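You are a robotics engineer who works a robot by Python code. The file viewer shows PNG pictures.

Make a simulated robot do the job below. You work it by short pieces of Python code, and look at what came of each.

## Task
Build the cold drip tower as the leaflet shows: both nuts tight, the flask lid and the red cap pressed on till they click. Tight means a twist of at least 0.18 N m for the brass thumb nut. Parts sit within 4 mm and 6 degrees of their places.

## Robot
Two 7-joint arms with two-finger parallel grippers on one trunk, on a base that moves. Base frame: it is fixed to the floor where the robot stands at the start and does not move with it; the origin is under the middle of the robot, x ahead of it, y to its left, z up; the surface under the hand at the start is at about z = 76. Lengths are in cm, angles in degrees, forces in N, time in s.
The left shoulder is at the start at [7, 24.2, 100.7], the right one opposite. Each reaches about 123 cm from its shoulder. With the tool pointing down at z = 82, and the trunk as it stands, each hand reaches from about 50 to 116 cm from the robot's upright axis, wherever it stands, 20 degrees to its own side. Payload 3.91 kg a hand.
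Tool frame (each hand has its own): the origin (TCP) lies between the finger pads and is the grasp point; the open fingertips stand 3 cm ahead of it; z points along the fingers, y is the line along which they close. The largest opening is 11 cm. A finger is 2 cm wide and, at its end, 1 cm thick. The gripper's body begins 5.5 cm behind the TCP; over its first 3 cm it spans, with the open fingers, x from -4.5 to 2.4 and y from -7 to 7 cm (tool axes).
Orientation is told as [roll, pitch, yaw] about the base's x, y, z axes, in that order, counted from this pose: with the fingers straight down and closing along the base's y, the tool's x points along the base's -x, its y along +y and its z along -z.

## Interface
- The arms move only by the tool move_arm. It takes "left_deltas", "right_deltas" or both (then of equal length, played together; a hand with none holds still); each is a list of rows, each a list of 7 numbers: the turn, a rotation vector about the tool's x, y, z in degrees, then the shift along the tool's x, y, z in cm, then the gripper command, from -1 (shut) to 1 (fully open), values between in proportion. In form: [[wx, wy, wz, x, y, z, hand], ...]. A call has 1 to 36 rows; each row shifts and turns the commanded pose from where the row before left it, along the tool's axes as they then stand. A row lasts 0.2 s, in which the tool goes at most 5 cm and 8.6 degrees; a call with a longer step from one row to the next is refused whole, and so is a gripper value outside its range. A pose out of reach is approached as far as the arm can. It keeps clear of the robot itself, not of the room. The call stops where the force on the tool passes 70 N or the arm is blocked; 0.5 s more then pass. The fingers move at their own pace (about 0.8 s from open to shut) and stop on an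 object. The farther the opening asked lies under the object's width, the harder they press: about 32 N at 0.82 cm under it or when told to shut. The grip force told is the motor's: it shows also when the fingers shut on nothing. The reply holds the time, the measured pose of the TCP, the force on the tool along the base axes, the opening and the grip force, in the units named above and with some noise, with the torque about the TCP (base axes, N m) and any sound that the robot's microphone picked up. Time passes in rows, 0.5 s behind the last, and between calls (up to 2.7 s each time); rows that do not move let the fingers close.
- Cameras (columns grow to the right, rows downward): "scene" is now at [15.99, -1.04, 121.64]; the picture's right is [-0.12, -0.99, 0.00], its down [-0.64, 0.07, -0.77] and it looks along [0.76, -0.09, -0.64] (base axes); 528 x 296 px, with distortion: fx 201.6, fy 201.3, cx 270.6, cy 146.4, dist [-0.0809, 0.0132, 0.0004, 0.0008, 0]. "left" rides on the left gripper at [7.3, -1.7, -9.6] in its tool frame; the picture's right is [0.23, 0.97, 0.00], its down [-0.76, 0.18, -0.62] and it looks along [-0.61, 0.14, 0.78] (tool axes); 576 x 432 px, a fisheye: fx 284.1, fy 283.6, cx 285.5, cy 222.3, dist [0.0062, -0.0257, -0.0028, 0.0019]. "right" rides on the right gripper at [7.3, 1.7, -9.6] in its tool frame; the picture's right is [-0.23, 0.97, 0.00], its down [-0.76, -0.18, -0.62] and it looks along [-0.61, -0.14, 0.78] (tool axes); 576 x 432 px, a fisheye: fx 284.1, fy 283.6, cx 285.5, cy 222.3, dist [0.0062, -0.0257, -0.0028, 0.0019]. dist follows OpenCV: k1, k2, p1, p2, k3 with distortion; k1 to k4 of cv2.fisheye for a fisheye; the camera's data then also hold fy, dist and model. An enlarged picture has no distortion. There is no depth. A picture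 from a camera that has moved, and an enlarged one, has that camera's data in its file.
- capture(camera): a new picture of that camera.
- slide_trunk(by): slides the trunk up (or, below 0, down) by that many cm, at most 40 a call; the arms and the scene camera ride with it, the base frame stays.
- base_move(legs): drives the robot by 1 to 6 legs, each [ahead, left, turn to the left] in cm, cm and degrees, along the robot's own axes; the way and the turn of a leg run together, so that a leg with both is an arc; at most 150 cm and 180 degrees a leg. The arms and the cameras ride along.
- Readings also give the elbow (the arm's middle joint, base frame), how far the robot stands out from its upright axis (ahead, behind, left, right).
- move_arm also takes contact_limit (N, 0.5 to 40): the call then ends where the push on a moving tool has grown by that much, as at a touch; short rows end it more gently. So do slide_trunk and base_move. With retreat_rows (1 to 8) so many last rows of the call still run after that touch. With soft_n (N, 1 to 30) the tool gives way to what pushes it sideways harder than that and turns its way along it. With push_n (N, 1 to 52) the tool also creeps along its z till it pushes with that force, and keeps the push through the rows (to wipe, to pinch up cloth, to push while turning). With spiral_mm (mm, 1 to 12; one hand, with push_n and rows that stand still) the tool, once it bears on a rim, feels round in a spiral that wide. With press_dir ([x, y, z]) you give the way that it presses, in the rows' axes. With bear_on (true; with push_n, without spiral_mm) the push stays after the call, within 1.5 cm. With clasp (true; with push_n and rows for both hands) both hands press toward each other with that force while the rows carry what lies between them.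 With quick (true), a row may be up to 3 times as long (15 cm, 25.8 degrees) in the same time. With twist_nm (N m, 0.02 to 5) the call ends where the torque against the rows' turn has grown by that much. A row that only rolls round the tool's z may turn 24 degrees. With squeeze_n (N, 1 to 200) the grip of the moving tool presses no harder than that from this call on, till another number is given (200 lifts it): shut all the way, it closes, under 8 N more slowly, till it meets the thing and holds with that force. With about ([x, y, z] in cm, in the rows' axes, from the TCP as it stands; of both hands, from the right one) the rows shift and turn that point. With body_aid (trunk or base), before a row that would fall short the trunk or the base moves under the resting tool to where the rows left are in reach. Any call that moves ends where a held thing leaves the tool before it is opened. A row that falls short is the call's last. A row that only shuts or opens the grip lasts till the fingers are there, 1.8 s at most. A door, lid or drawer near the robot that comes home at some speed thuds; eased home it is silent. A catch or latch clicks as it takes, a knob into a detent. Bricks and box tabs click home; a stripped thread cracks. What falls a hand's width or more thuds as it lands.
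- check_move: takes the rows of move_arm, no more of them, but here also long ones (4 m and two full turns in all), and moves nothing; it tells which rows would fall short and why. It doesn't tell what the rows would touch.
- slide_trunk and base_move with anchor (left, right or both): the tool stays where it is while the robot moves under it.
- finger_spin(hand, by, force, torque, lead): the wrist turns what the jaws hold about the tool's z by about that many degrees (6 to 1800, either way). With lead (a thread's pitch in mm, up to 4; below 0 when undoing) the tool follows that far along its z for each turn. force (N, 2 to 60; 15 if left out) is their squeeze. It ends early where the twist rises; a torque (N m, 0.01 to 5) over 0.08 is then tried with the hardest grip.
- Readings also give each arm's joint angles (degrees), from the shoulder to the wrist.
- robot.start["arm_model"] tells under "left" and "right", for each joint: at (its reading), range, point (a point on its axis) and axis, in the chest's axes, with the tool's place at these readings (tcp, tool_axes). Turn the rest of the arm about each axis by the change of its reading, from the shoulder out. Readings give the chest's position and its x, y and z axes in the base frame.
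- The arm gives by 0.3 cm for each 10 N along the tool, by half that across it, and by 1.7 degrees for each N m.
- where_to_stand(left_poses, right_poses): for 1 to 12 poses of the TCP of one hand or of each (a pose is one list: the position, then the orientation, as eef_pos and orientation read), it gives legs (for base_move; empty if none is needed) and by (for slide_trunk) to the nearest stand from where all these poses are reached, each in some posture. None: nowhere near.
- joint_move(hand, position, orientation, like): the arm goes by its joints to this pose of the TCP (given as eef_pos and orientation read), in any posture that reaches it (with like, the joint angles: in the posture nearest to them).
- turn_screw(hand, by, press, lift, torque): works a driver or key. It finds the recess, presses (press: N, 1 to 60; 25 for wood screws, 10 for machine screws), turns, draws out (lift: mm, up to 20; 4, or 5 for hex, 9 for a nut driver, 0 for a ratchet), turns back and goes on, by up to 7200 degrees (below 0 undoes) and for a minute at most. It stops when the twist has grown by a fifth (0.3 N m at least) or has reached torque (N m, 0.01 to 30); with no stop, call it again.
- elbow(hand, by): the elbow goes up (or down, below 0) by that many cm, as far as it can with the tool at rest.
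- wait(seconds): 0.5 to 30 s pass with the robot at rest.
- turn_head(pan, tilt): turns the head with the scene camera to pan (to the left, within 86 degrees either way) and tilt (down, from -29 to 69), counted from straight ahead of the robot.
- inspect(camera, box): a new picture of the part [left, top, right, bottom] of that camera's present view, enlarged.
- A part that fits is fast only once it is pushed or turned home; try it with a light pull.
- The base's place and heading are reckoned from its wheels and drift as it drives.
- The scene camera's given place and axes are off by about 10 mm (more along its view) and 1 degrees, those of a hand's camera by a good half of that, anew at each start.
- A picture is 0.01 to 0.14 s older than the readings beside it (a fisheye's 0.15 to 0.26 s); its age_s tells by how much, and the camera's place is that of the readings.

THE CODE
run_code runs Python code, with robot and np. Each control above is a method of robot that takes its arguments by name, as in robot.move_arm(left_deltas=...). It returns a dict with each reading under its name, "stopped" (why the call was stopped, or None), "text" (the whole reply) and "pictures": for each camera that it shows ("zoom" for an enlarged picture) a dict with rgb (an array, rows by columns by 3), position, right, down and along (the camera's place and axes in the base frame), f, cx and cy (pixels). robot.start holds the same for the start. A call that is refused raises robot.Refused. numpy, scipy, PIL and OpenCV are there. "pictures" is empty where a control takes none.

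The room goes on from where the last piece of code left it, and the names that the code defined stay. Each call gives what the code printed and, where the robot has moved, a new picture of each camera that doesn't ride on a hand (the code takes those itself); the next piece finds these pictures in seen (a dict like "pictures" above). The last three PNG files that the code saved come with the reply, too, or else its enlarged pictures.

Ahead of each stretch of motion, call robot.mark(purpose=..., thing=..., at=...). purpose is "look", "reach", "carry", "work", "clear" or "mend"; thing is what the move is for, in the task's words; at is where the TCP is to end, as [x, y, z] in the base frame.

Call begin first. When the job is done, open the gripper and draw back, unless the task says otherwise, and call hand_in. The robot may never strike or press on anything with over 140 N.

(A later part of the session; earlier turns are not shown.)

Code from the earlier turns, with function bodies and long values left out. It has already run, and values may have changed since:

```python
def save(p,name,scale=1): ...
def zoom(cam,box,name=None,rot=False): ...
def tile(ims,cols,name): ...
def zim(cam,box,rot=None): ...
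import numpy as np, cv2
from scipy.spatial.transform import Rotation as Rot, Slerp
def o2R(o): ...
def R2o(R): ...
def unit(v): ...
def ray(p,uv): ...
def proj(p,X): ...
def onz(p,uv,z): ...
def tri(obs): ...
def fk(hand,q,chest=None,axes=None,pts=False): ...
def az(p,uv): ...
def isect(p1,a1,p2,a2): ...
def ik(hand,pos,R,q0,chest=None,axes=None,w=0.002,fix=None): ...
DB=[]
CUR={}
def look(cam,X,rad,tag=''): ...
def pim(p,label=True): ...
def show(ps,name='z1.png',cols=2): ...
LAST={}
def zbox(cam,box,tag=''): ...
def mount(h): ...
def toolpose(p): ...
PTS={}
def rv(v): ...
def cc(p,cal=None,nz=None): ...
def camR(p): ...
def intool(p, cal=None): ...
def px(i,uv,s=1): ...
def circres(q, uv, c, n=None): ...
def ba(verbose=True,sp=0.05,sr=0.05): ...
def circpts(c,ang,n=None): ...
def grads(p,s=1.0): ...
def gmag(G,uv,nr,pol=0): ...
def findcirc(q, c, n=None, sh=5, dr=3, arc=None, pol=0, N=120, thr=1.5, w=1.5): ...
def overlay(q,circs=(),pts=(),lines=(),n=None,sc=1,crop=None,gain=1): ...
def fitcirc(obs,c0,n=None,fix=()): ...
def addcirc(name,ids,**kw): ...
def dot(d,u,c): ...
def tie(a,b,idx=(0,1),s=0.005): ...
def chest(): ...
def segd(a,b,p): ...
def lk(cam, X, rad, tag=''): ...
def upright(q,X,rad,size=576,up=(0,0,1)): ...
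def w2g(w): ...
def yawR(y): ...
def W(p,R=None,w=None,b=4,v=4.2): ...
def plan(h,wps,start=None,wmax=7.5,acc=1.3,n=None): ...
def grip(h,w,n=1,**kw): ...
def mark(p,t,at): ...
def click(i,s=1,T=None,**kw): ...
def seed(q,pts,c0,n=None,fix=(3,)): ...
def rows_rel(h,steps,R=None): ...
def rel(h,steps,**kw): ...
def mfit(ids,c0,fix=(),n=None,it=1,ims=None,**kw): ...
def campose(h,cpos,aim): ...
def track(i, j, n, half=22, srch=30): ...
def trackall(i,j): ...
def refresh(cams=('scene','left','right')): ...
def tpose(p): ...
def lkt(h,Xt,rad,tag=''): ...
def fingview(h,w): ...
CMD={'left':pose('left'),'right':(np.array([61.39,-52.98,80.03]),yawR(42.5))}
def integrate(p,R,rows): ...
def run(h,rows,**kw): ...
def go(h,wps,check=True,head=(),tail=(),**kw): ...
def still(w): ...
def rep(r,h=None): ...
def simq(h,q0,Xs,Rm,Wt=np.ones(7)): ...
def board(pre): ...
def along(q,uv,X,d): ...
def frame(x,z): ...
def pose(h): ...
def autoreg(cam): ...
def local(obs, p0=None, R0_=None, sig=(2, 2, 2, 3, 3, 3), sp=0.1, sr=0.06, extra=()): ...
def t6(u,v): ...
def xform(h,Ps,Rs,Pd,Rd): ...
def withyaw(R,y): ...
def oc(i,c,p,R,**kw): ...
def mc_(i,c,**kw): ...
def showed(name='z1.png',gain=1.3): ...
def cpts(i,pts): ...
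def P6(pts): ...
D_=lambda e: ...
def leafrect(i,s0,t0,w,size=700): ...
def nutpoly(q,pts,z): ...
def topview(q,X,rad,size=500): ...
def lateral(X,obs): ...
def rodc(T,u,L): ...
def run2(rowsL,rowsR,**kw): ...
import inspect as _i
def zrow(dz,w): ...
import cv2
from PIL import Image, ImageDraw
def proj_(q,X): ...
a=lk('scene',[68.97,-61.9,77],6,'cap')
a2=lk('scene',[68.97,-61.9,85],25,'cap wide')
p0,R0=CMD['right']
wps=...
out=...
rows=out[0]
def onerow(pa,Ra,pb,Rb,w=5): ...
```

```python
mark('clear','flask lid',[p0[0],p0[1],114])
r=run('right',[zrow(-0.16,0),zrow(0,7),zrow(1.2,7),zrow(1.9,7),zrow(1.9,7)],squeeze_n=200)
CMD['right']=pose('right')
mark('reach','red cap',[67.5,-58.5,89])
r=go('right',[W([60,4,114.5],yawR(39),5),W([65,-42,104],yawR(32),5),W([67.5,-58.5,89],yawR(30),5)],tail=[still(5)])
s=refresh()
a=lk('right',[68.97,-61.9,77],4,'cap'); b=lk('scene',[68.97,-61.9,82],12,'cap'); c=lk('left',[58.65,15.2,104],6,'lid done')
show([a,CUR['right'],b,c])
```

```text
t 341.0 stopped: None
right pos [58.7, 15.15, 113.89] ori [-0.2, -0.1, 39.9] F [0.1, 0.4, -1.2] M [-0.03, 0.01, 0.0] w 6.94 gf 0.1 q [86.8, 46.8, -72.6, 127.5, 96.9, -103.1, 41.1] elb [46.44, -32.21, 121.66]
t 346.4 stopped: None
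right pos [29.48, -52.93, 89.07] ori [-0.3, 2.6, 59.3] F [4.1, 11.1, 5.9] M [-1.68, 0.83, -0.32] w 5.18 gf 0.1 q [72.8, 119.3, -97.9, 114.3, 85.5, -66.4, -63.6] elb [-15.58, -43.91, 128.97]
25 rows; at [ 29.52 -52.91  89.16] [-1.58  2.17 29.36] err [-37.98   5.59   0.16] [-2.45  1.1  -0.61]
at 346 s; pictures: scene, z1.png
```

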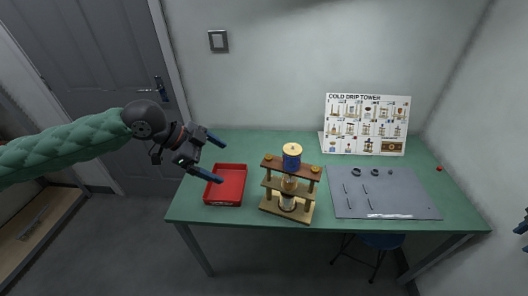

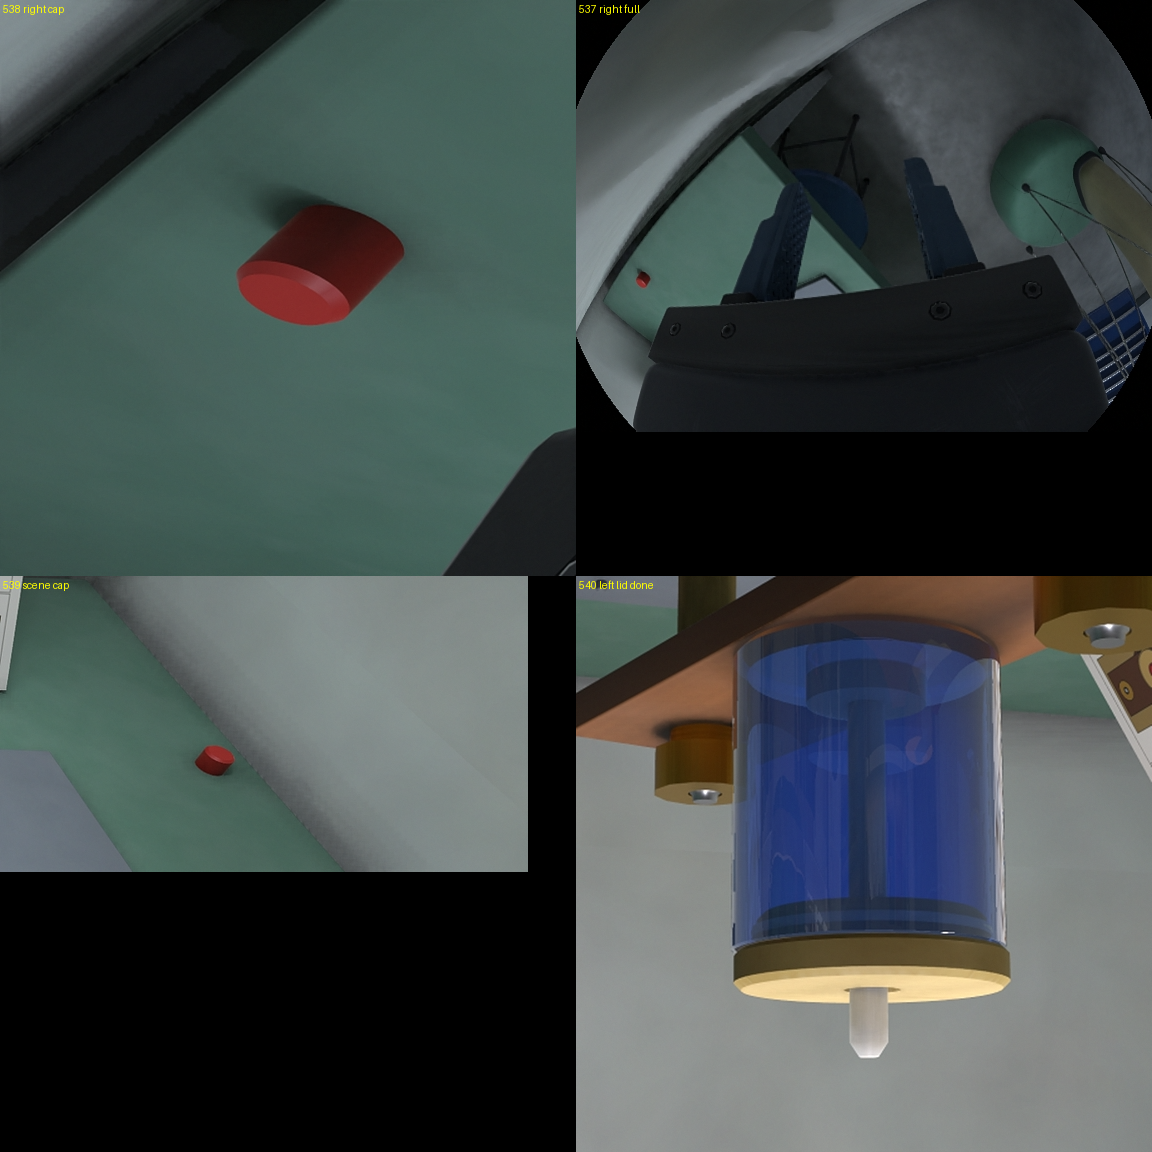

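```python
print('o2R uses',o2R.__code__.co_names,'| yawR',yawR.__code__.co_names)
R0=np.diag([-1.,1.,-1.])
Rm_=Rot.from_euler('xyz',LAST['right_orientation'],degrees=True).as_matrix()@np.diag([-1.,1.,-1.])
Rc_=toolpose(dict(robot.capture(camera='right')['pictures']['right'],cam='right'))[1]
e1_=np.degrees(Rot.from_matrix(Rm_.T@o2R(LAST['right_orientation'])).magnitude()); e2_=np.degrees(Rot.from_matrix(Rm_.T@Rc_).magnitude())
print('agreement',e1_,e2_)
assert e1_<0.1 and e2_<2.5
mark('mend','red cap',[31.5,-48,89.2])
d_=Rm_.T@np.array([2.0,5.6,0.])
r=run('right',[[0,0,0,*[float(x) for x in d_*k_],float(w2g(5))] for k_ in (0.3,0.4,0.3)]+[still(5)]*2)
CMD['right']=pose('right'); print(CMD['right'][0],R2o(CMD['right'][1]))
import types
def gl_(co):
    s_=set(co.co_names)
    for c_ in co.co_consts:
        if isinstance(c_,types.CodeType): s_|=gl_(c_)
    return s_
mine_={'a','b','c','s','r','f','q','M','t','k','u','sc','ids','tiles','out','wps','rows','p0','R0','i','uv','a2','b0','b1','b2','c0','c1','c2','yw','Image','cv2'}
for n_,v_ in list(globals().items()):
    if isinstance(v_,types.FunctionType) and v_.__globals__ is globals():
        h_=gl_(v_.__code__)&mine_
        if h_: print(n_,h_)
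```

```text
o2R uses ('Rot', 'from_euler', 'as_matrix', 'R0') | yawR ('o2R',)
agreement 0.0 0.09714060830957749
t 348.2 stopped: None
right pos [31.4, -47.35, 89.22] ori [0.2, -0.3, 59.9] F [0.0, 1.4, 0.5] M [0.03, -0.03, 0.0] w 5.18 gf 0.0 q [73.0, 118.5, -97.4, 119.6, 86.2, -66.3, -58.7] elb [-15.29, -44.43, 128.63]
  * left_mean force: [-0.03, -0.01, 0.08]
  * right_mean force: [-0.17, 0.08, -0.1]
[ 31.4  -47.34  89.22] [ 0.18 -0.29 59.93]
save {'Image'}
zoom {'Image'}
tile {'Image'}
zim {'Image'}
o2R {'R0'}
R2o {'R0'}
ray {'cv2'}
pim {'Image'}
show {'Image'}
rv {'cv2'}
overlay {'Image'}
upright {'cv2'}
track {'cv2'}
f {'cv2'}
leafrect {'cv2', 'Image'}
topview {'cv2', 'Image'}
at 348 s; pictures: scene
```

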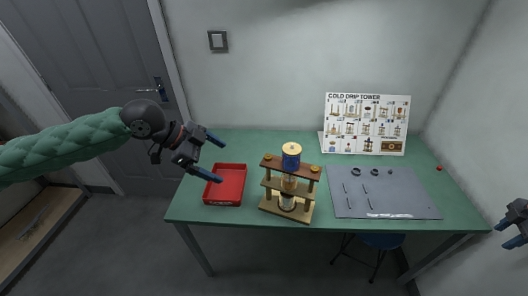

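```python
q=cc(538); print('cam',q['position'])
for uv in [(0,275),(165,138),(332,0)]: print('table edge',onz(q,uv,76.15))
for uv in [(0,165),(115,82),(232,0)]: print('skirt',onz(q,uv,8),onz(q,uv,12))
q=cc(537)
for uv in [(738-576,133),(660-576,228),(606-576,298)]: print('table edge',onz(q,uv,76.15))
s=refresh()
a=lk('right',[68.97,-63,77],14,'cap'); b=lk('right',[68.97,-61.9,77],4,'cap'); c=lk('scene',[31,-50,96],22,'hand')
show([a,CUR['right'],b,c])
print([ (i,p['cam'],p['stop'],p['tag']) for i,p in enumerate(DB) if 'wall' in p['tag'] or 'hand' in p['tag'] or 'cam' in p['tag']])
```

```text
cam [ 24.19 -57.79  99.16]
table edge [ 76.84 -67.37  76.15]
table edge [ 68.31 -65.87  76.15]
table edge [ 60.99 -64.56  76.15]
skirt [214.15 -99.13   8.  ] [205.82 -97.31  12.  ]
skirt [194.21 -94.57   8.  ] [186.75 -92.96  12.  ]
skirt [176.08 -90.28   8.  ] [169.41 -88.85  12.  ]
table edge [ 37.3  -60.63  76.15]
table edge [ 55.33 -62.73  76.15]
table edge [ 91.91 -69.66  76.15]
[(90, 'scene', 4, 'hand'), (117, 'scene', 7, 'hand'), (546, 'scene', 70, 'hand')]
at 348 s; pictures: z1.png
```

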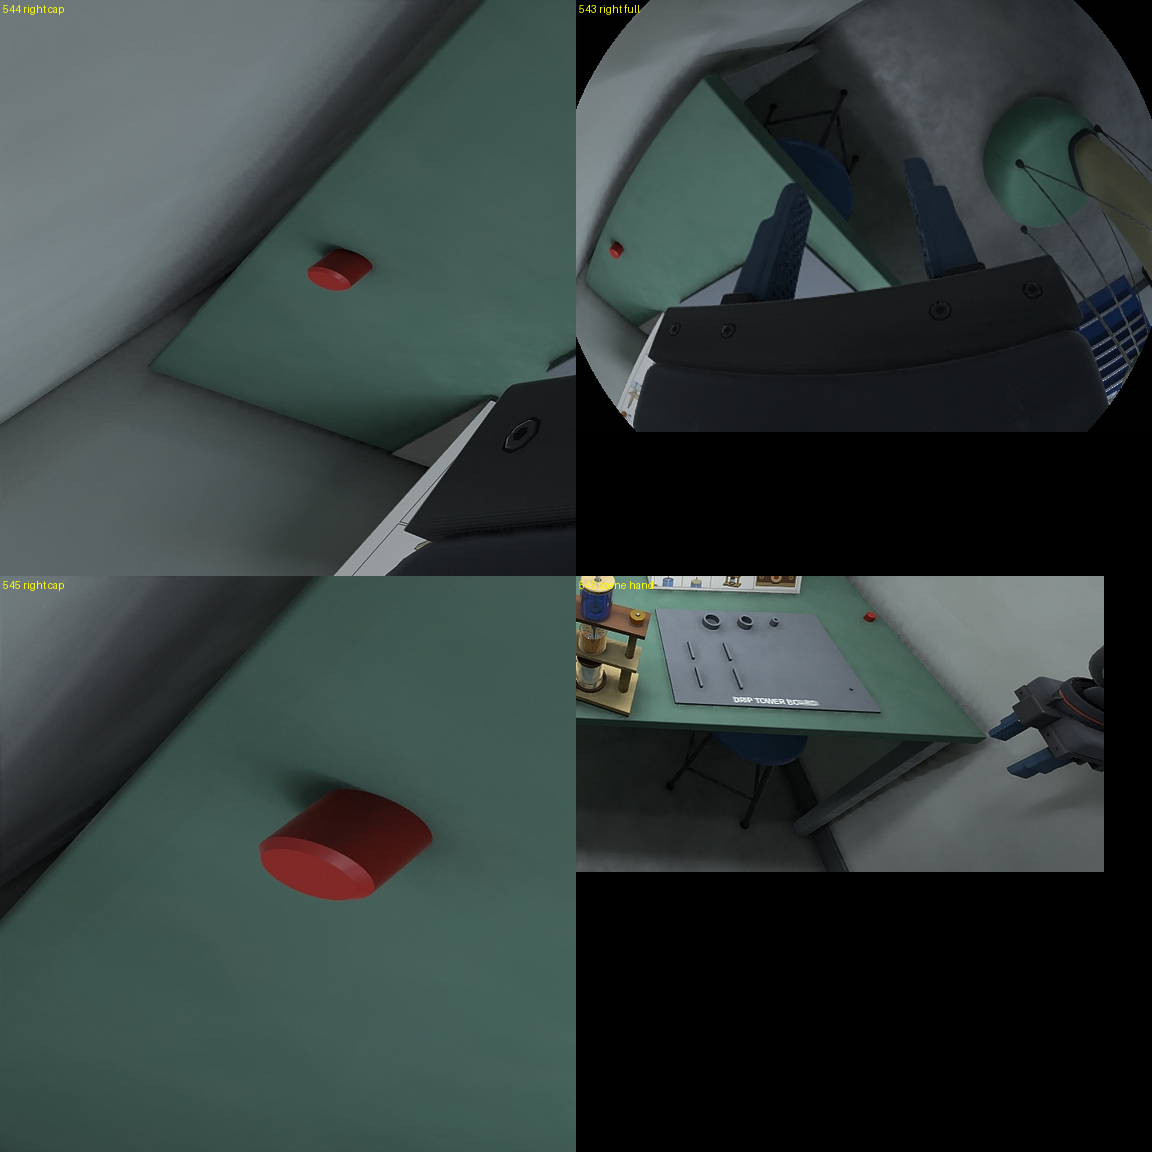

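```python
def bear(i,uvs):
    q_=cc(i); d_=ray(q_,np.array(uvs,float)); d_=d_[:,:2]/np.linalg.norm(d_[:,:2],axis=1)[:,None]
    print(i,q_['position'],np.degrees(np.arctan2(d_[:,1],d_[:,0]))); return q_['position'][:2],unit(d_.mean(0))
e=lk('scene',[97,-74,90],18,'corner')
B_=[bear(538,[(0,165),(115,82),(232,0)]),bear(544,[(0,425),(120,342),(225,270)]),bear(534,[(693,65),(722,33)])]
for j in (0,1):
    (pa,da),(pb,db)=B_[j],B_[2]
    t_=np.linalg.solve(np.c_[da,-db],pb-pa); print(pa+t_[0]*da)
q=cc(544); print('table corner',onz(q,(149,368),76.15),onz(q,(485,0),76.15))
sc_=[p for p in DB if p['cam']=='scene' and p['tag']=='full' and p['stop']==68][-1]
q=cc(534); print(q['f'],proj(q,np.array([[45.94,-32.48,119.15]])))
E_=np.array([45.94,-32.48,119.15]); v_=unit(E_-q['position']); e1=unit(np.cross(v_,[0,0,1])); e2=np.cross(v_,e1)
ims=[]
for pic in (DB[534],sc_):
    q=cc(pic); im=pic['rgb'].copy()
    for rr in (5,7):
        P_=np.array([E_+rr*(np.cos(t_)*e1+np.sin(t_)*e2) for t_ in np.linspace(0,6.28,60)])
        for u_ in proj(q,P_): cv2.circle(im,(int(u_[0]),int(u_[1])),1,(255,0,0),-1)
    ims.append(cv2.resize(im,None,fx=2,fy=2))
Image.fromarray(np.vstack(ims+[cv2.resize(e['rgb'],None,fx=2,fy=2)])).save('z1.png'); print(e['id'])
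```

```text
538 [ 24.19 -57.79  99.16] [-12.28 -12.2  -12.07]
544 [ 25.91 -52.76  98.78] [-15.86 -16.01 -16.15]
534 [ 15.89  27.04 144.6 ] [-73.09 -72.68]
[ 43.29 -61.92]
[ 41.87 -57.33]
table corner [ 95.72 -70.14  76.15] [ 44.51 -61.34  76.15]
477.9 [[378.96  72.21]]
547
at 348 s; pictures: z1.png
```

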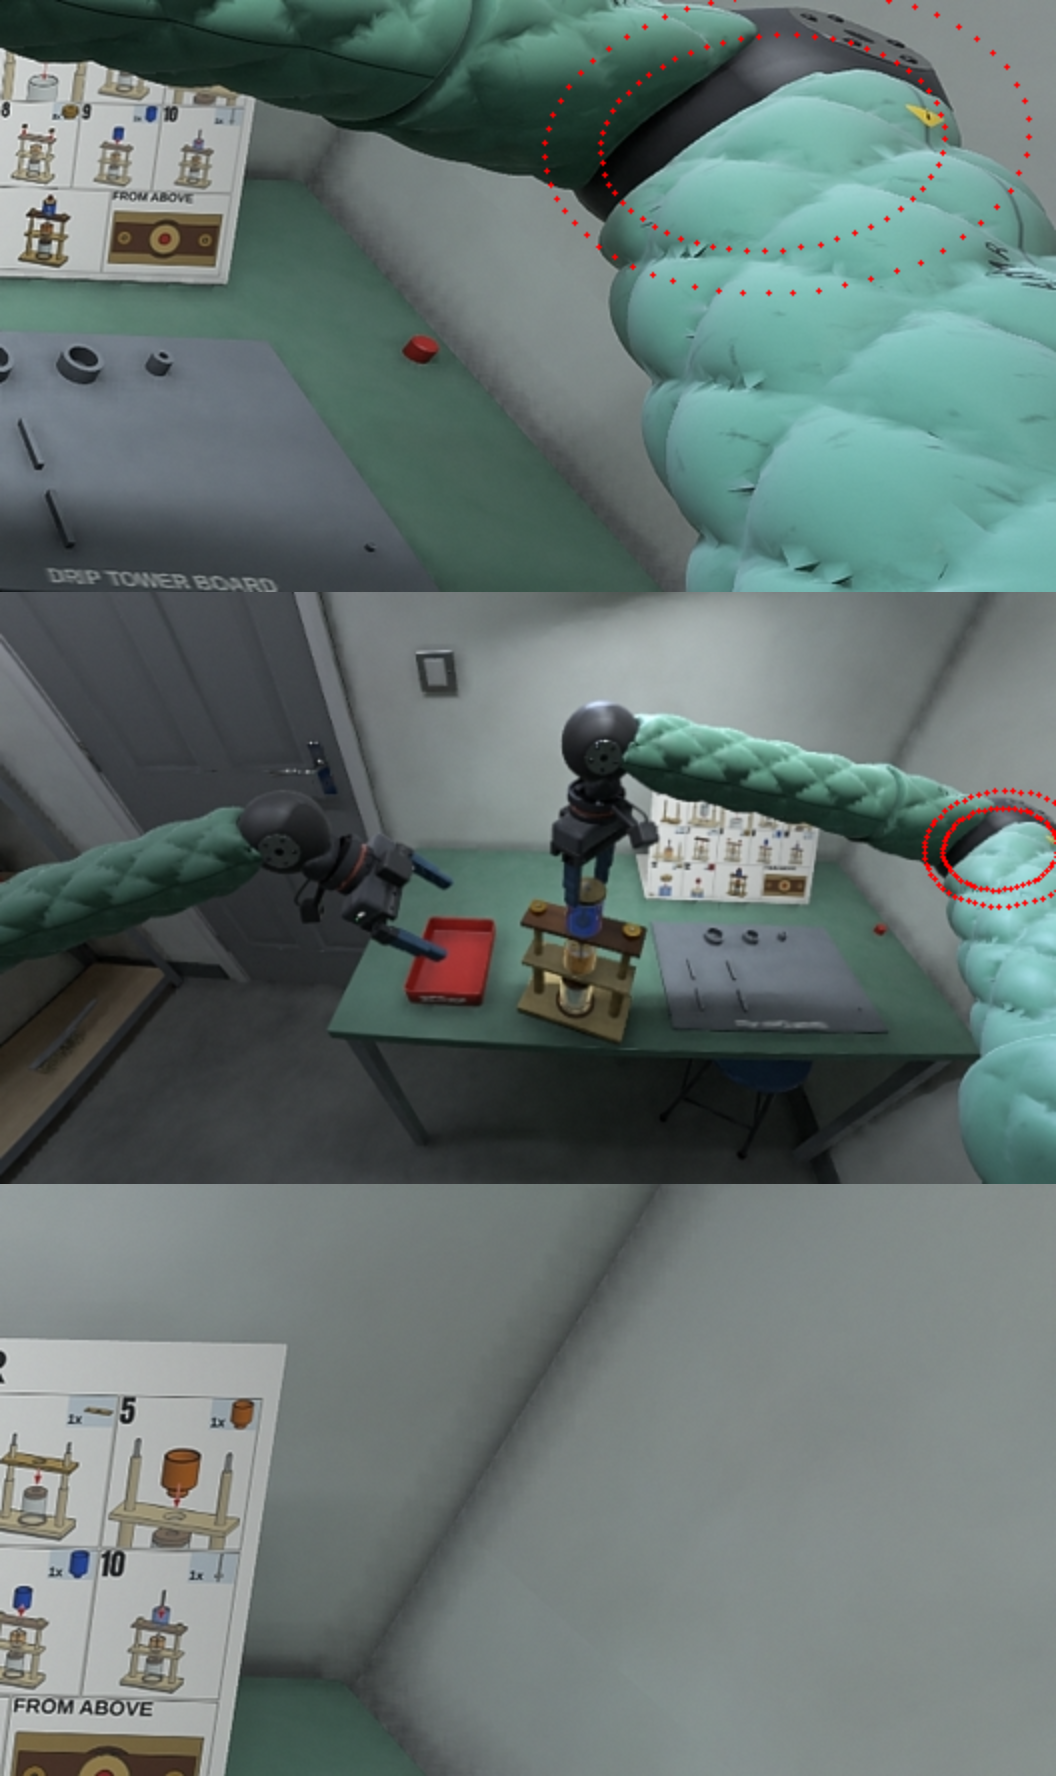

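```python
B_[2]=bear(547,[(328.5,1.5),(250,131),(181,246)])
for j in (0,1):
    (pa,da),(pb,db)=B_[j],B_[2]
    t_=np.linalg.solve(np.c_[da,-db],pb-pa); print(pa+t_[0]*da)
# wall foot / skirting in picture 546 and 543
q=cc(546)
for uv,z_ in [((835-576,871-576),0),((803-576,810-576),0),((849-576,871-576),8),((849-576,871-576),10)]: print('skirting',z_,onz(q,uv,z_))
k_=lk('scene',[45,-64,5],20,'skirt'); k2_=lk('right',[25,-60,5],25,'skirt')
show([k_,k2_])
print(fk('right',LAST['right_joint angles'],*[np.array(x) for x in chest()],pts=True))
```

```text
547 [ 15.29  26.67 144.52] [-50.49 -50.52 -50.59]
[ 97.94 -73.72]
[ 97.62 -73.33]
skirting 0 [ 30.   -63.57   0.  ]
skirting 0 [ 47.   -64.34   0.  ]
skirting 8 [ 28.68 -62.78   8.  ]
skirting 10 [ 28.48 -61.47  10.  ]
(array([ 30.53, -47.11,  89.56]), array([[-0.5 , -0.86,  0.01],
       [-0.86,  0.5 ,  0.01],
       [-0.01, -0.01, -1.  ]]), array([[  6.32,  13.27, 122.53],
       [  6.3 ,   4.61, 122.5 ],
       [ -1.15,  -9.64, 124.67],
       [-15.58, -44.64, 128.35],
       [ -0.91, -48.  , 121.84],
       [ 30.32, -47.25, 108.55],
       [ 30.38, -47.21, 103.05]]))
at 348 s; pictures: z1.png
```

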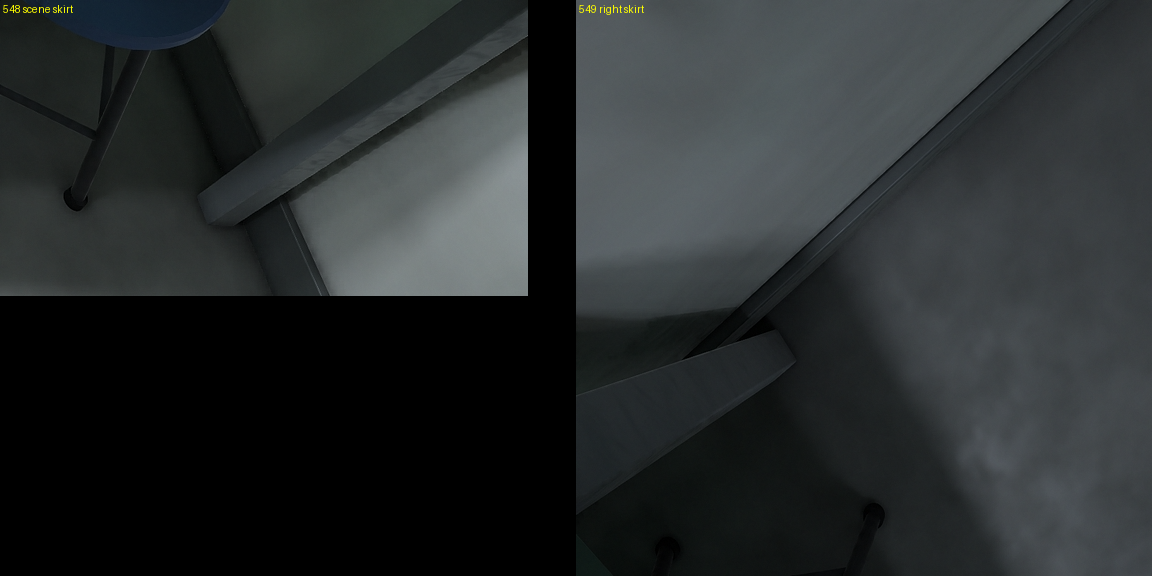

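```python
q=cc(549)
P_=[onz(q,uv,10) for uv in [(1069-576,0),(900-576,157),(738-576,307),(684-576,358)]]
print(np.array(P_))
P_=np.array([p[:2] for p in P_]+[[97.8,-73.5]]*2); WL=np.polyfit(P_[:,0],P_[:,1],1); print(WL.tolist(),np.polyval(WL,P_[:,0])-P_[:,1])
def dwall(X): X=np.array(X,float); return (X[...,1]-np.polyval(WL,X[...,0]))/np.hypot(1,WL[0])
print('cap',dwall([68.97,-61.9]),'elbow now',dwall(LAST['right_elbow']),'cam at touch',dwall(cc(538)['position']))
BODY=np.array([[x,y,-7] for x in (-4.5,2.4) for y in (-7,7)]+[[10.5,y,-10] for y in (-1,4.5)])
def simpath(wps):
    o_=plan('right',wps); rows_=o_[0]; p_,R_=CMD['right']; p_=p_.copy(); qq=np.array(LAST['right_joint angles']); ch=[np.array(x) for x in chest()]
    for n_,rw in enumerate(rows_):
        p_=p_+R_@np.array(rw[3:6]); R_=R_@Rot.from_rotvec(np.radians(rw[:3])).as_matrix()
        res=ik('right',p_,R_,qq,*ch); qq=np.array(res[0] if isinstance(res,tuple) else res)
        el=fk('right',qq,*ch,pts=True)[2][3]
        if n_%2==0 or n_==len(rows_)-1: print(n_,p_,round(R2o(R_)[2]),'q',np.round(qq),'elb',el,'d',round(float(dwall(el)),1),'hand',round(float(dwall(p_+BODY@R_.T).min()),1))
    print(len(rows_),robot.check_move(right_deltas=rows_[:36])['text'])
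wps=[W([60,-52.5,90],yawR(-70),4.5),W([68.8,-60.3,86],yawR(-100),4.5)]
simpath(wps)
```

```text
[[  5.65 -57.3   10.  ]
 [ 21.47 -60.01  10.  ]
 [ 39.67 -63.16  10.  ]
 [ 46.63 -64.3   10.  ]]
[-0.1764238492069887, -56.20850379983044] [ 0.09  0.01 -0.05 -0.13  0.04  0.04]
cap 6.377959067997771 elbow now 8.942874424066177 cam at touch 2.6420704542164493
0 [ 31.81 -47.42  89.23] 58 q [ 73. 117. -97. 118.  86. -67. -56.] elb [-14.14 -45.3  127.95] d 8.3 hand 4.0
2 [ 34.11 -47.83  89.29] 48 q [ 73. 114. -97. 117.  87. -68. -45.] elb [-12.19 -46.13 127.23] d 7.8 hand 4.7
4 [ 37.37 -48.42  89.38] 33 q [ 74. 111. -96. 114.  87. -69. -30.] elb [ -9.37 -47.15 126.28] d 7.3 hand 6.2
6 [ 40.63 -49.01  89.47] 18 q [ 75. 108. -95. 111.  87. -70. -15.] elb [ -6.49 -47.99 125.39] d 7.0 hand 6.8
8 [ 43.89 -49.6   89.56] 3 q [ 75. 105. -94. 108.  88. -71.   0.] elb [ -3.56 -48.66 124.55] d 6.8 hand 6.7
10 [ 47.15 -50.18  89.65] -12 q [ 76. 101. -94. 104.  88. -72.  15.] elb [ -0.59 -49.15 123.77] d 6.9 hand 7.0
12 [ 50.41 -50.77  89.74] -26 q [ 76.  98. -93. 101.  89. -73.  29.] elb [  2.43 -49.46 123.02] d 7.1 hand 6.1
14 [ 53.67 -51.36  89.83] -41 q [ 77.  95. -93.  97.  89. -74.  44.] elb [  5.48 -49.6  122.32] d 7.5 hand 5.8
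16 [ 56.92 -51.97  89.9 ] -56 q [ 77.  91. -92.  93.  89. -75.  58.] elb [  8.56 -49.55 121.66] d 8.0 hand 6.0
18 [ 60.03 -53.1   89.6 ] -71 q [ 77.  88. -92.  88.  90. -76.  71.] elb [ 11.68 -49.31 120.99] d 8.8 hand 6.2
20 [ 64.56 -56.55  87.93] -86 q [ 77.  82. -92.  77.  91. -75.  80.] elb [ 16.85 -48.5  119.74] d 10.5 hand 4.8
22 [ 67.61 -59.25  86.54] -96 q [ 76.  78. -92.  69.  93. -75.  86.] elb [ 20.76 -47.5  118.68] d 12.2 hand 3.8
24 [ 68.8 -60.3  86. ] -100 q [ 76.  76. -92.  65.  94. -74.  88.] elb [ 22.39 -46.98 118.21] d 13.0 hand 3.4
25 every row is in reach
at 348 s; pictures: scene
```

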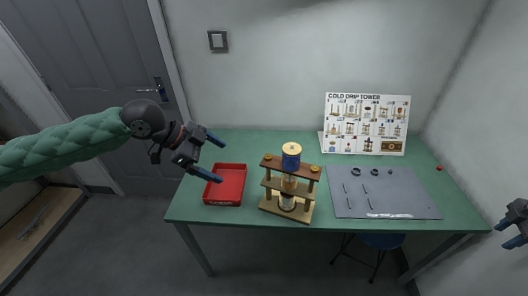

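```python
mark('mend','red cap',[68.8,-60.0,86])
r=robot.elbow(hand='right',by=16); rep(r)
print(LAST['time'],r['time'],r['right_elbow'],dwall(r['right_elbow']))
LAST.update({k:v for k,v in r.items() if k!='pictures'}) if LAST is not r else None
CMD['right']=pose('right'); print(CMD['right'][0],R2o(CMD['right'][1]))
wps=[W([60,-52.0,90],yawR(-70),4.5),W([68.8,-60.0,86],yawR(-100),4.5)]
simpath(wps)
```

```text
t 350.7 stopped: None
left pos [55.85, 37.1, 107.93] ori [11.7, -39.9, -99.6] F [-0.6, -0.3, -0.8] M [-0.01, 0.0, 0.0] w 10.96 gf 0.1 q [75.7, 57.5, -74.1, 135.5, 90.9, -56.7, -19.5] elb [38.88, 97.01, 115.6]
right pos [31.43, -47.33, 89.27] ori [0.3, -0.2, 59.7] F [0.7, -0.8, 0.0] M [0.02, 0.03, 0.01] w 5.18 gf 0.0 q [30.4, 120.1, -73.9, 119.5, 97.9, -44.1, -59.6] elb [-4.4, -43.83, 143.78]
350.7 350.7 [-4.4, -43.83, 143.78] 11.425785460752873
[ 31.43 -47.32  89.26] [ 0.24 -0.22 59.82]
0 [ 31.83 -47.39  89.27] 58 q [ 30. 119. -72. 118.  98. -46. -57.] elb [ -4.14 -44.63 142.92] d 10.7 hand 4.1
2 [ 34.13 -47.76  89.33] 48 q [ 29. 117. -70. 117.  98. -47. -46.] elb [ -2.99 -45.32 141.79] d 10.2 hand 4.8
4 [ 37.39 -48.3   89.42] 33 q [ 28. 114. -66. 114.  98. -50. -31.] elb [ -1.36 -46.24 140.01] d 9.6 hand 6.4
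6 [ 40.65 -48.83  89.5 ] 18 q [ 27. 111. -62. 111.  98. -53. -15.] elb [  0.25 -47.09 138.  ] d 9.0 hand 7.0
8 [ 43.91 -49.36  89.58] 3 q [ 27. 108. -59. 108.  98. -56.  -0.] elb [  1.85 -47.88 135.7 ] d 8.5 hand 7.0
10 [ 47.17 -49.9   89.67] -12 q [ 26. 105. -55. 105.  97. -60.  15.] elb [  3.47 -48.58 133.08] d 8.1 hand 7.3
12 [ 50.42 -50.43  89.75] -26 q [ 26. 101. -52. 101.  95. -64.  29.] elb [  5.15 -49.14 130.09] d 7.9 hand 6.4
14 [ 53.68 -50.97  89.84] -41 q [ 27.  97. -48.  97.  93. -69.  44.] elb [  6.95 -49.5  126.75] d 7.8 hand 6.2
16 [ 56.93 -51.52  89.9 ] -56 q [ 29.  92. -46.  94.  91. -73.  58.] elb [  8.98 -49.59 123.17] d 8.1 hand 6.4
18 [ 60.03 -52.63  89.6 ] -71 q [ 31.  87. -44.  89.  88. -77.  71.] elb [ 11.3  -49.34 119.59] d 8.7 hand 6.6
20 [ 64.57 -56.15  87.92] -86 q [ 36.  80. -43.  78.  83. -82.  81.] elb [ 15.71 -48.19 114.33] d 10.6 hand 5.2
22 [ 67.61 -58.92  86.54] -96 q [ 40.  74. -43.  69.  79. -84.  86.] elb [ 19.38 -46.83 111.29] d 12.6 hand 4.1
24 [ 68.8 -60.   86. ] -100 q [ 41.  72. -43.  66.  78. -85.  88.] elb [ 20.98 -46.16 110.29] d 13.5 hand 3.7
25 every row is in reach
at 351 s; pictures: scene
```

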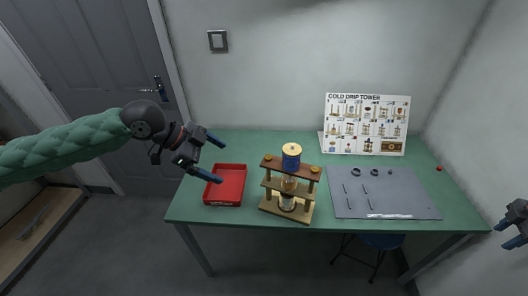

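```python
mark('reach','red cap',[68.8,-60.0,86])
r=go('right',[W([47,-47.5,89.7],yawR(-10),4.5)])
print(dwall(r['right_elbow']))
ok_=np.linalg.norm(np.array(r['right_eef_pos'])-[47,-47.5,89.7])<1 and dwall(r['right_elbow'])>8.5
if ok_:
    r=go('right',[W([61,-52.5,89.5],yawR(-72),4.5),W([68.8,-60.0,86],yawR(-100),4.5)],tail=[still(4.5)])
    print(dwall(r['right_elbow']))
    s=refresh()
    a=lk('right',[68.97,-61.9,77],4,'cap'); b=lk('scene',[68.8,-62,92],18,'cap'); c=lk('scene',[68.97,-61.9,80],6,'cap'); d=lk('left',[68.8,-62,88],16,'cap')
    show([a,d,b,c])
```

```text
t 353.6 stopped: None
right pos [47.04, -47.5, 89.74] ori [0.2, 0.1, -10.1] F [0.0, -0.3, -0.3] M [0.0, -0.01, 0.05] w 4.54 gf 0.1 q [25.3, 106.6, -54.8, 108.7, 96.5, -58.3, 15.8] elb [3.01, -47.69, 134.97]
13 rows; at [ 47.04 -47.57  89.81] [  0.16   0.09 -10.11] err [ 0.04 -0.07  0.11] [ 0.17  0.06 -0.11]
8.911909075969135
t 357.2 stopped: None
right pos [68.91, -60.04, 86.16] ori [0.4, 0.1, -100.0] F [0.1, 0.6, 1.0] M [0.0, 0.01, 0.01] w 4.54 gf 0.1 q [37.4, 73.5, -37.8, 68.2, 77.7, -85.0, 88.6] elb [19.57, -46.45, 110.73]
17 rows; at [ 68.81 -60.03  86.21] [  0.38   0.1  -99.97] err [ 0.01 -0.03  0.21] [ 0.03 -0.39  0.03]
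13.010196375459222
at 357 s; pictures: scene, z1.png
```

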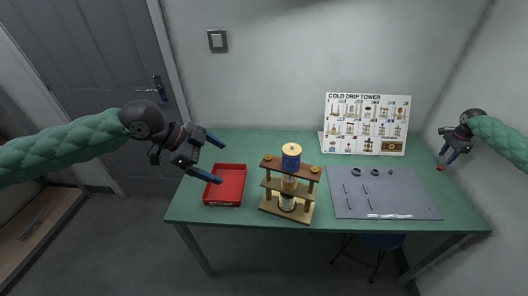

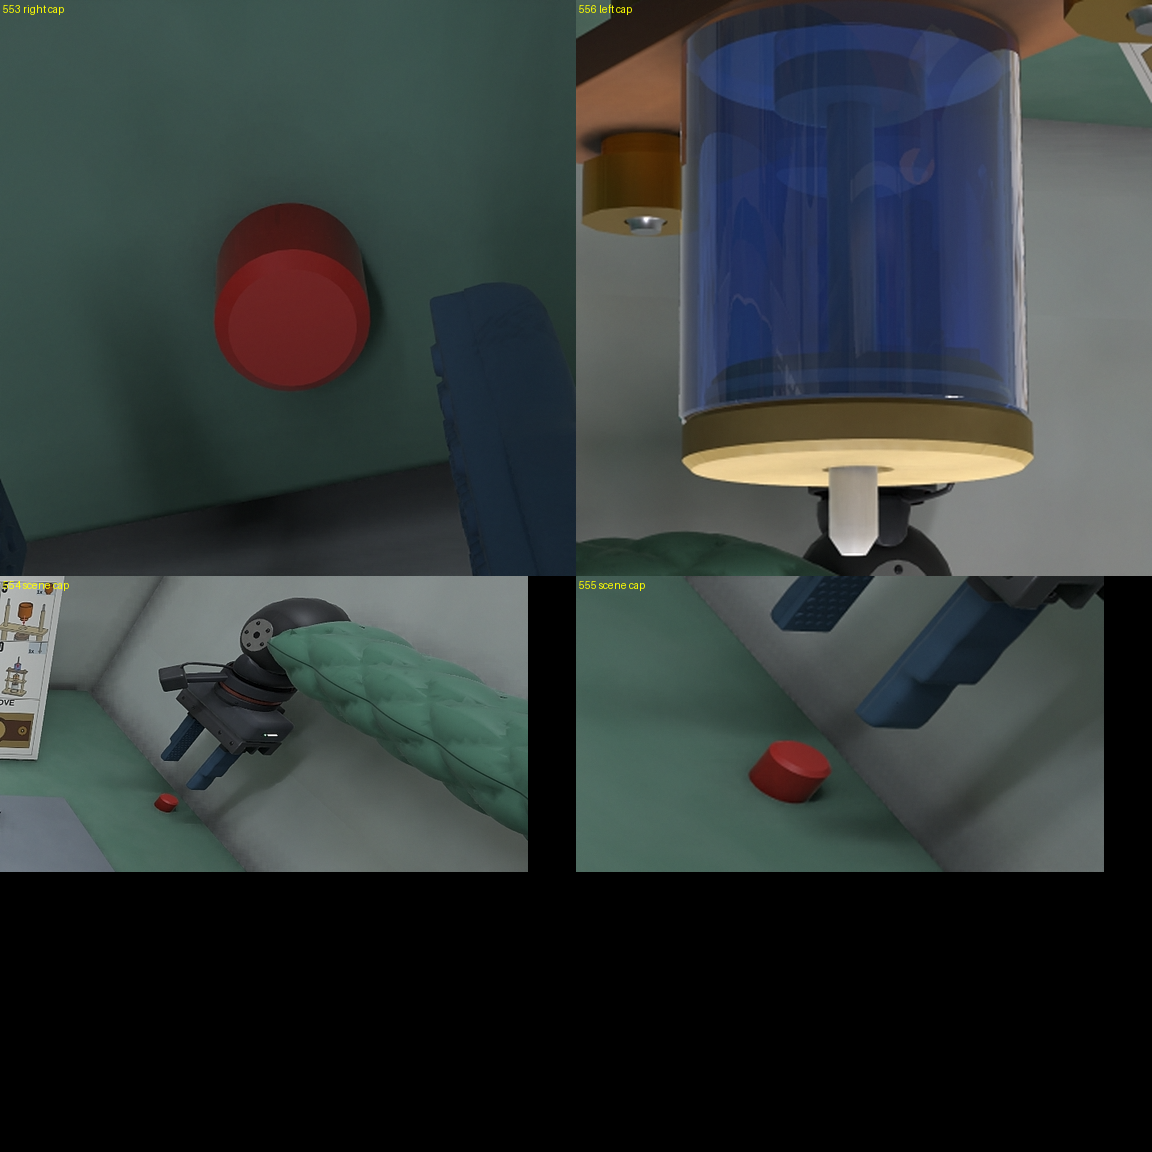

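```python
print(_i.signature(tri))
def tri2(obs):
    A_=np.zeros((3,3)); b_=np.zeros(3); L_=[]
    for i_,uv in obs:
        q_=cc(i_); d_=unit(np.ravel(ray(q_,np.array(uv,float)))); Pm=np.eye(3)-np.outer(d_,d_); w_=1/np.linalg.norm(q_['position']-[69,-62,77])
        A_+=w_*Pm; b_+=w_*Pm@q_['position']; L_.append((Pm,q_['position']))
    X_=np.linalg.solve(A_,b_); print(X_,[round(float(np.linalg.norm(Pm@(X_-p_))),2) for Pm,p_ in L_]); return X_
tri2([(553,(292.5,328)),(538,(293,298)),(545,(317,297))])
tri2([(553,(292.5,328)),(545,(317,297))])
tri2([(553,(292.5,328)),(555,(222,181))])
q=cc(553)
for z_ in (77.5,77.7,77.9):
    X_=onz(q,(292.5,328),z_); print(X_, np.linalg.norm(onz(q,(215,322),z_-0.2)-onz(q,(370,322),z_-0.2)), 'foot near',onz(q,(290,203),z_-1.6), 'ctr dist',np.linalg.norm((onz(q,(290,203),z_-1.6)-X_)[:2]))
print(tpose(CUR['right'])[0],CMD['right'][0])
q=cc(545); 
Xc=onz(q,(317,297),77.7)
ov=overlay(q,circs=[(Xc[0],Xc[1],77.7,0.95),(Xc[0],Xc[1],77.5,1.15),(Xc[0],Xc[1],76.1,1.15)])
show([ov]) if isinstance(ov,dict) else (ov.save('z1.png') if hasattr(ov,'save') else Image.fromarray(ov).save('z1.png'))
```

```text
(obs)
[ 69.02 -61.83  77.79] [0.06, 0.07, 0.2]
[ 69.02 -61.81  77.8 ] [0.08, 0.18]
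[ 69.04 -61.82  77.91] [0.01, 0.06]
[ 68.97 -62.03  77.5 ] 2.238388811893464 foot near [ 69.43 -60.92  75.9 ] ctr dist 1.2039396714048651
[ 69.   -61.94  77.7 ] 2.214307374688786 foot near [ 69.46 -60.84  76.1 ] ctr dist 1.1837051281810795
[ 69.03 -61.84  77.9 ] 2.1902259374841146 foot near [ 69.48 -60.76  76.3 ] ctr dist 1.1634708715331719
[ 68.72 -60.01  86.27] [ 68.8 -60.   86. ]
at 357 s; pictures: z1.png
```

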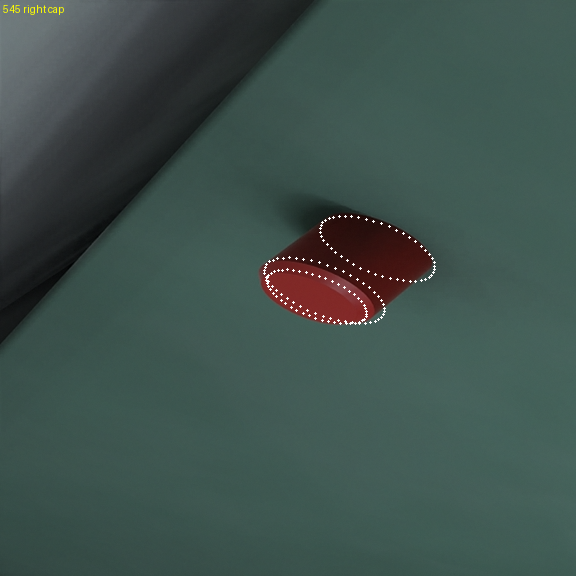

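```python
mark('reach','red cap',[69.03,-61.85,79.6])
r=go('right',[W([69.03,-61.85,81.3],yawR(-100),4.0,b=1),W([69.03,-61.85,79.4],yawR(-100),3.6)],contact_limit=6)
s=refresh()
a=lk('right',[69.02,-61.87,77],4,'cap'); c=lk('scene',[68.97,-61.9,78],5,'cap')
show([a,c])
```

```text
t 360.4 stopped: None
right pos [69.03, -61.73, 79.56] ori [0.1, 0.0, -100.0] F [0.4, -0.3, -0.1] M [0.0, -0.01, 0.02] w 3.77 gf 0.1 q [36.2, 69.5, -38.3, 61.3, 75.6, -81.3, 84.5] elb [21.81, -44.98, 107.15]
5 rows; at [ 69.02 -61.78  79.58] [  0.17   0.04 -99.92] err [-0.01  0.07  0.18] [ 0.01 -0.17  0.08]
at 360 s; pictures: scene, z1.png
```

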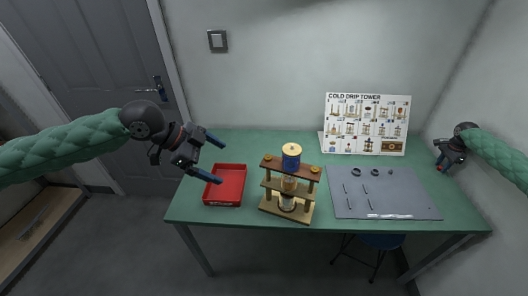

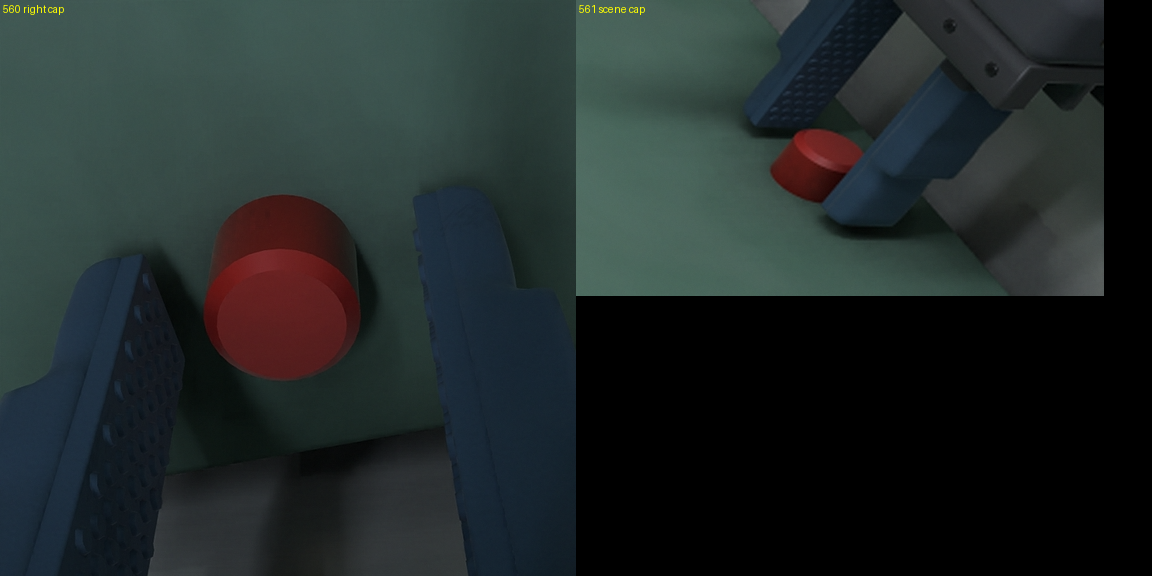

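```python
print(onz(intool(DB[560]),(282,324),1.8))
mark('reach','red cap',[69.03,-61.85,79.6])
r=grip('right',0,squeeze_n=200)
s=refresh(); a=lkt('right',[0,0,2.6],3,'cap held'); c=lk('scene',[68.97,-61.9,78],5,'cap'); show([a,c])
print([j['range'] for j in robot.start['arm_model']['right']['joints']] if 'joints' in robot.start['arm_model']['right'] else robot.start['arm_model']['right'].keys())
wps=[W([68.8,-60,86],yawR(-100),0),W([66,-42,102],yawR(-88),0),W([60.5,0,114],yawR(-60),0),W([58.6,15.2,112.7],yawR(-50),0)]
simpath(wps)
```

```text
[ 0.1  -0.09  1.8 ]
t 361.2 stopped: None
right pos [69.07, -61.78, 79.52] ori [0.1, 0.2, -99.8] F [-0.1, -0.3, 0.1] M [0.03, 0.02, 0.0] w 2.06 gf 31.5 q [36.4, 69.3, -38.3, 61.0, 75.6, -81.4, 84.3] elb [21.82, -45.42, 107.28]
  * left_mean force: [0.34, 0.23, -0.13]
  * right_mean force: [-0.35, 0.14, -0.15]
dict_keys(['at', 'range', 'point', 'axis', 'slides', 'tcp', 'tool_axes'])
0 [ 69.   -61.56  80.39] -100 q [ 38.  69. -39.  60.  75. -83.  85.] elb [ 22.38 -44.94 106.85] d 15.0 hand 2.2
2 [ 68.72 -59.34  85.81] -100 q [ 38.  72. -38.  67.  76. -86.  89.] elb [ 20.66 -46.15 109.27] d 13.5 hand 4.4
4 [ 67.85 -53.46  91.59] -96 q [ 37.  76. -37.  79.  79. -89.  93.] elb [ 18.21 -47.43 112.18] d 11.8 hand 9.5
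6 [ 66.92 -47.27  97.07] -92 q [ 38.  79. -36.  89.  81. -93.  97.] elb [ 16.93 -48.07 114.29] d 11.0 hand 15.0
8 [ 65.96 -40.63 101.93] -87 q [ 40.  79. -35.  97.  82. -97. 100.] elb [ 16.85 -48.22 115.2 ] d 10.8 hand 20.9
10 [ 64.96 -32.75 104.37] -82 q [  42.   78.  -35.  105.   83. -101.  104.] elb [ 18.11 -47.86 114.47] d 11.4 hand 28.0
12 [ 63.95 -24.81 106.62] -77 q [  45.   74.  -35.  112.   84. -106.  108.] elb [ 20.94 -46.86 112.74] d 12.8 hand 35.2
14 [ 62.94 -16.86 108.87] -71 q [  50.   68.  -36.  118.   85. -111.  113.] elb [ 25.35 -44.96 110.59] d 15.5 hand 42.4
16 [ 61.93  -8.92 111.12] -66 q [  55.   62.  -39.  122.   86. -115.  118.] elb [ 30.88 -42.18 109.36] d 19.2 hand 49.7
18 [ 60.92  -0.93 113.19] -61 q [  65.   57.  -48.  124.   90. -115.  123.] elb [ 36.61 -39.27 111.21] d 23.0 hand 57.1
20 [ 59.92   7.24 113.04] -55 q [  69.   49.  -53.  126.   91. -115.  127.] elb [ 42.41 -34.64 111.03] d 28.6 hand 64.8
22 [ 59.21  13.03 112.53] -52 q [  70.   43.  -56.  126.   90. -115.  130.] elb [ 46.33 -30.51 110.55] d 33.4 hand 70.3
24 [ 58.94  15.28 112.34] -50 q [  71.   41.  -57.  126.   90. -115.  131.] elb [ 47.78 -28.74 110.37] d 35.4 hand 72.4
25 every row is in reach
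at 361 s; pictures: scene, z1.png
```

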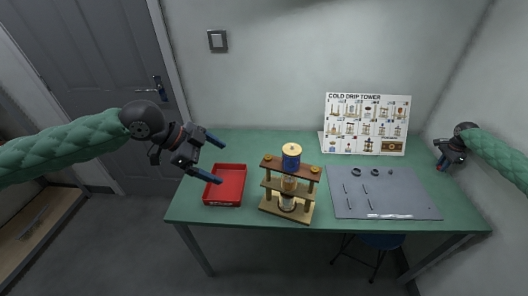

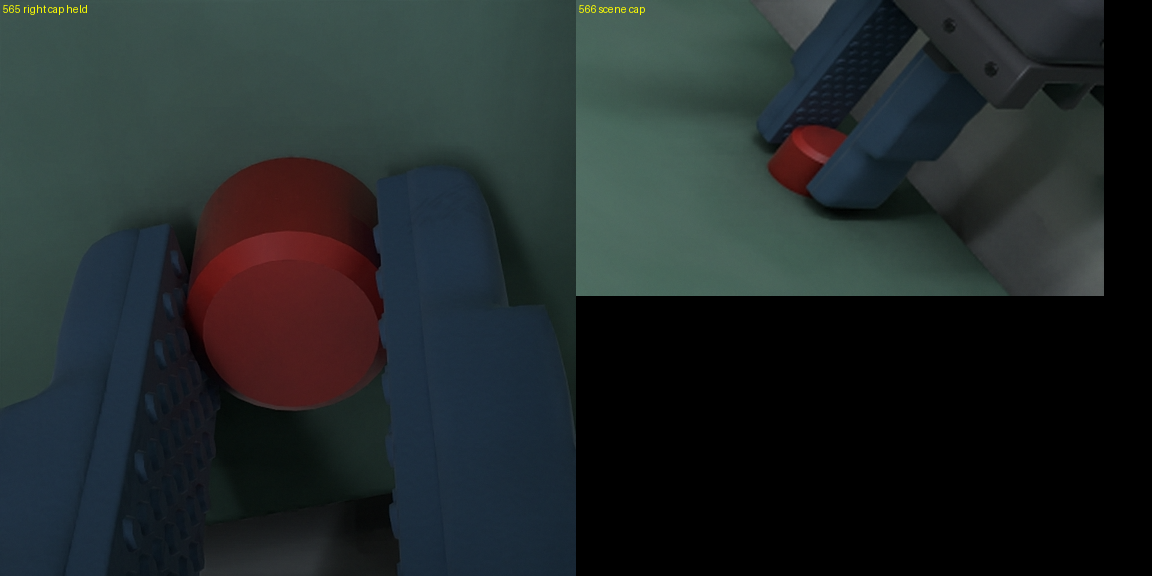

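```python
mark('carry','red cap',[58.62,15.1,112.8])
assert np.allclose(R0,np.diag([-1,1,-1]))
r=go('right',[W([68.8,-60,86],yawR(-100),0),W([66,-42,102],yawR(-88),0),W([60.5,0,114],yawR(-60),0),W([58.62,15.1,112.8],yawR(-50),0)],tail=[still(0)])
s=refresh()
a=lk('scene',[58.6,15.2,108.6],4.5,'cap hov'); b=lk('left',[58.6,15.2,108.6],4.5,'cap hov'); c=lk('right',[58.6,15.2,108.6],4.5,'cap hov')
show([a,b,c])
```

```text
t 367.6 stopped: None
right pos [58.57, 15.11, 112.84] ori [0.0, -0.3, -49.8] F [-0.6, 0.8, -0.1] M [-0.01, 0.01, 0.02] w 2.06 gf 32.0 q [87.1, 47.1, -74.3, 128.1, 96.2, -102.0, 130.9] elb [46.32, -32.24, 121.66]
26 rows; at [ 58.47  15.1  112.87] [ -0.03  -0.29 -49.84] err [-0.15 -0.    0.07] [-0.24 -0.16  0.16]
at 368 s; pictures: scene, z1.png
```

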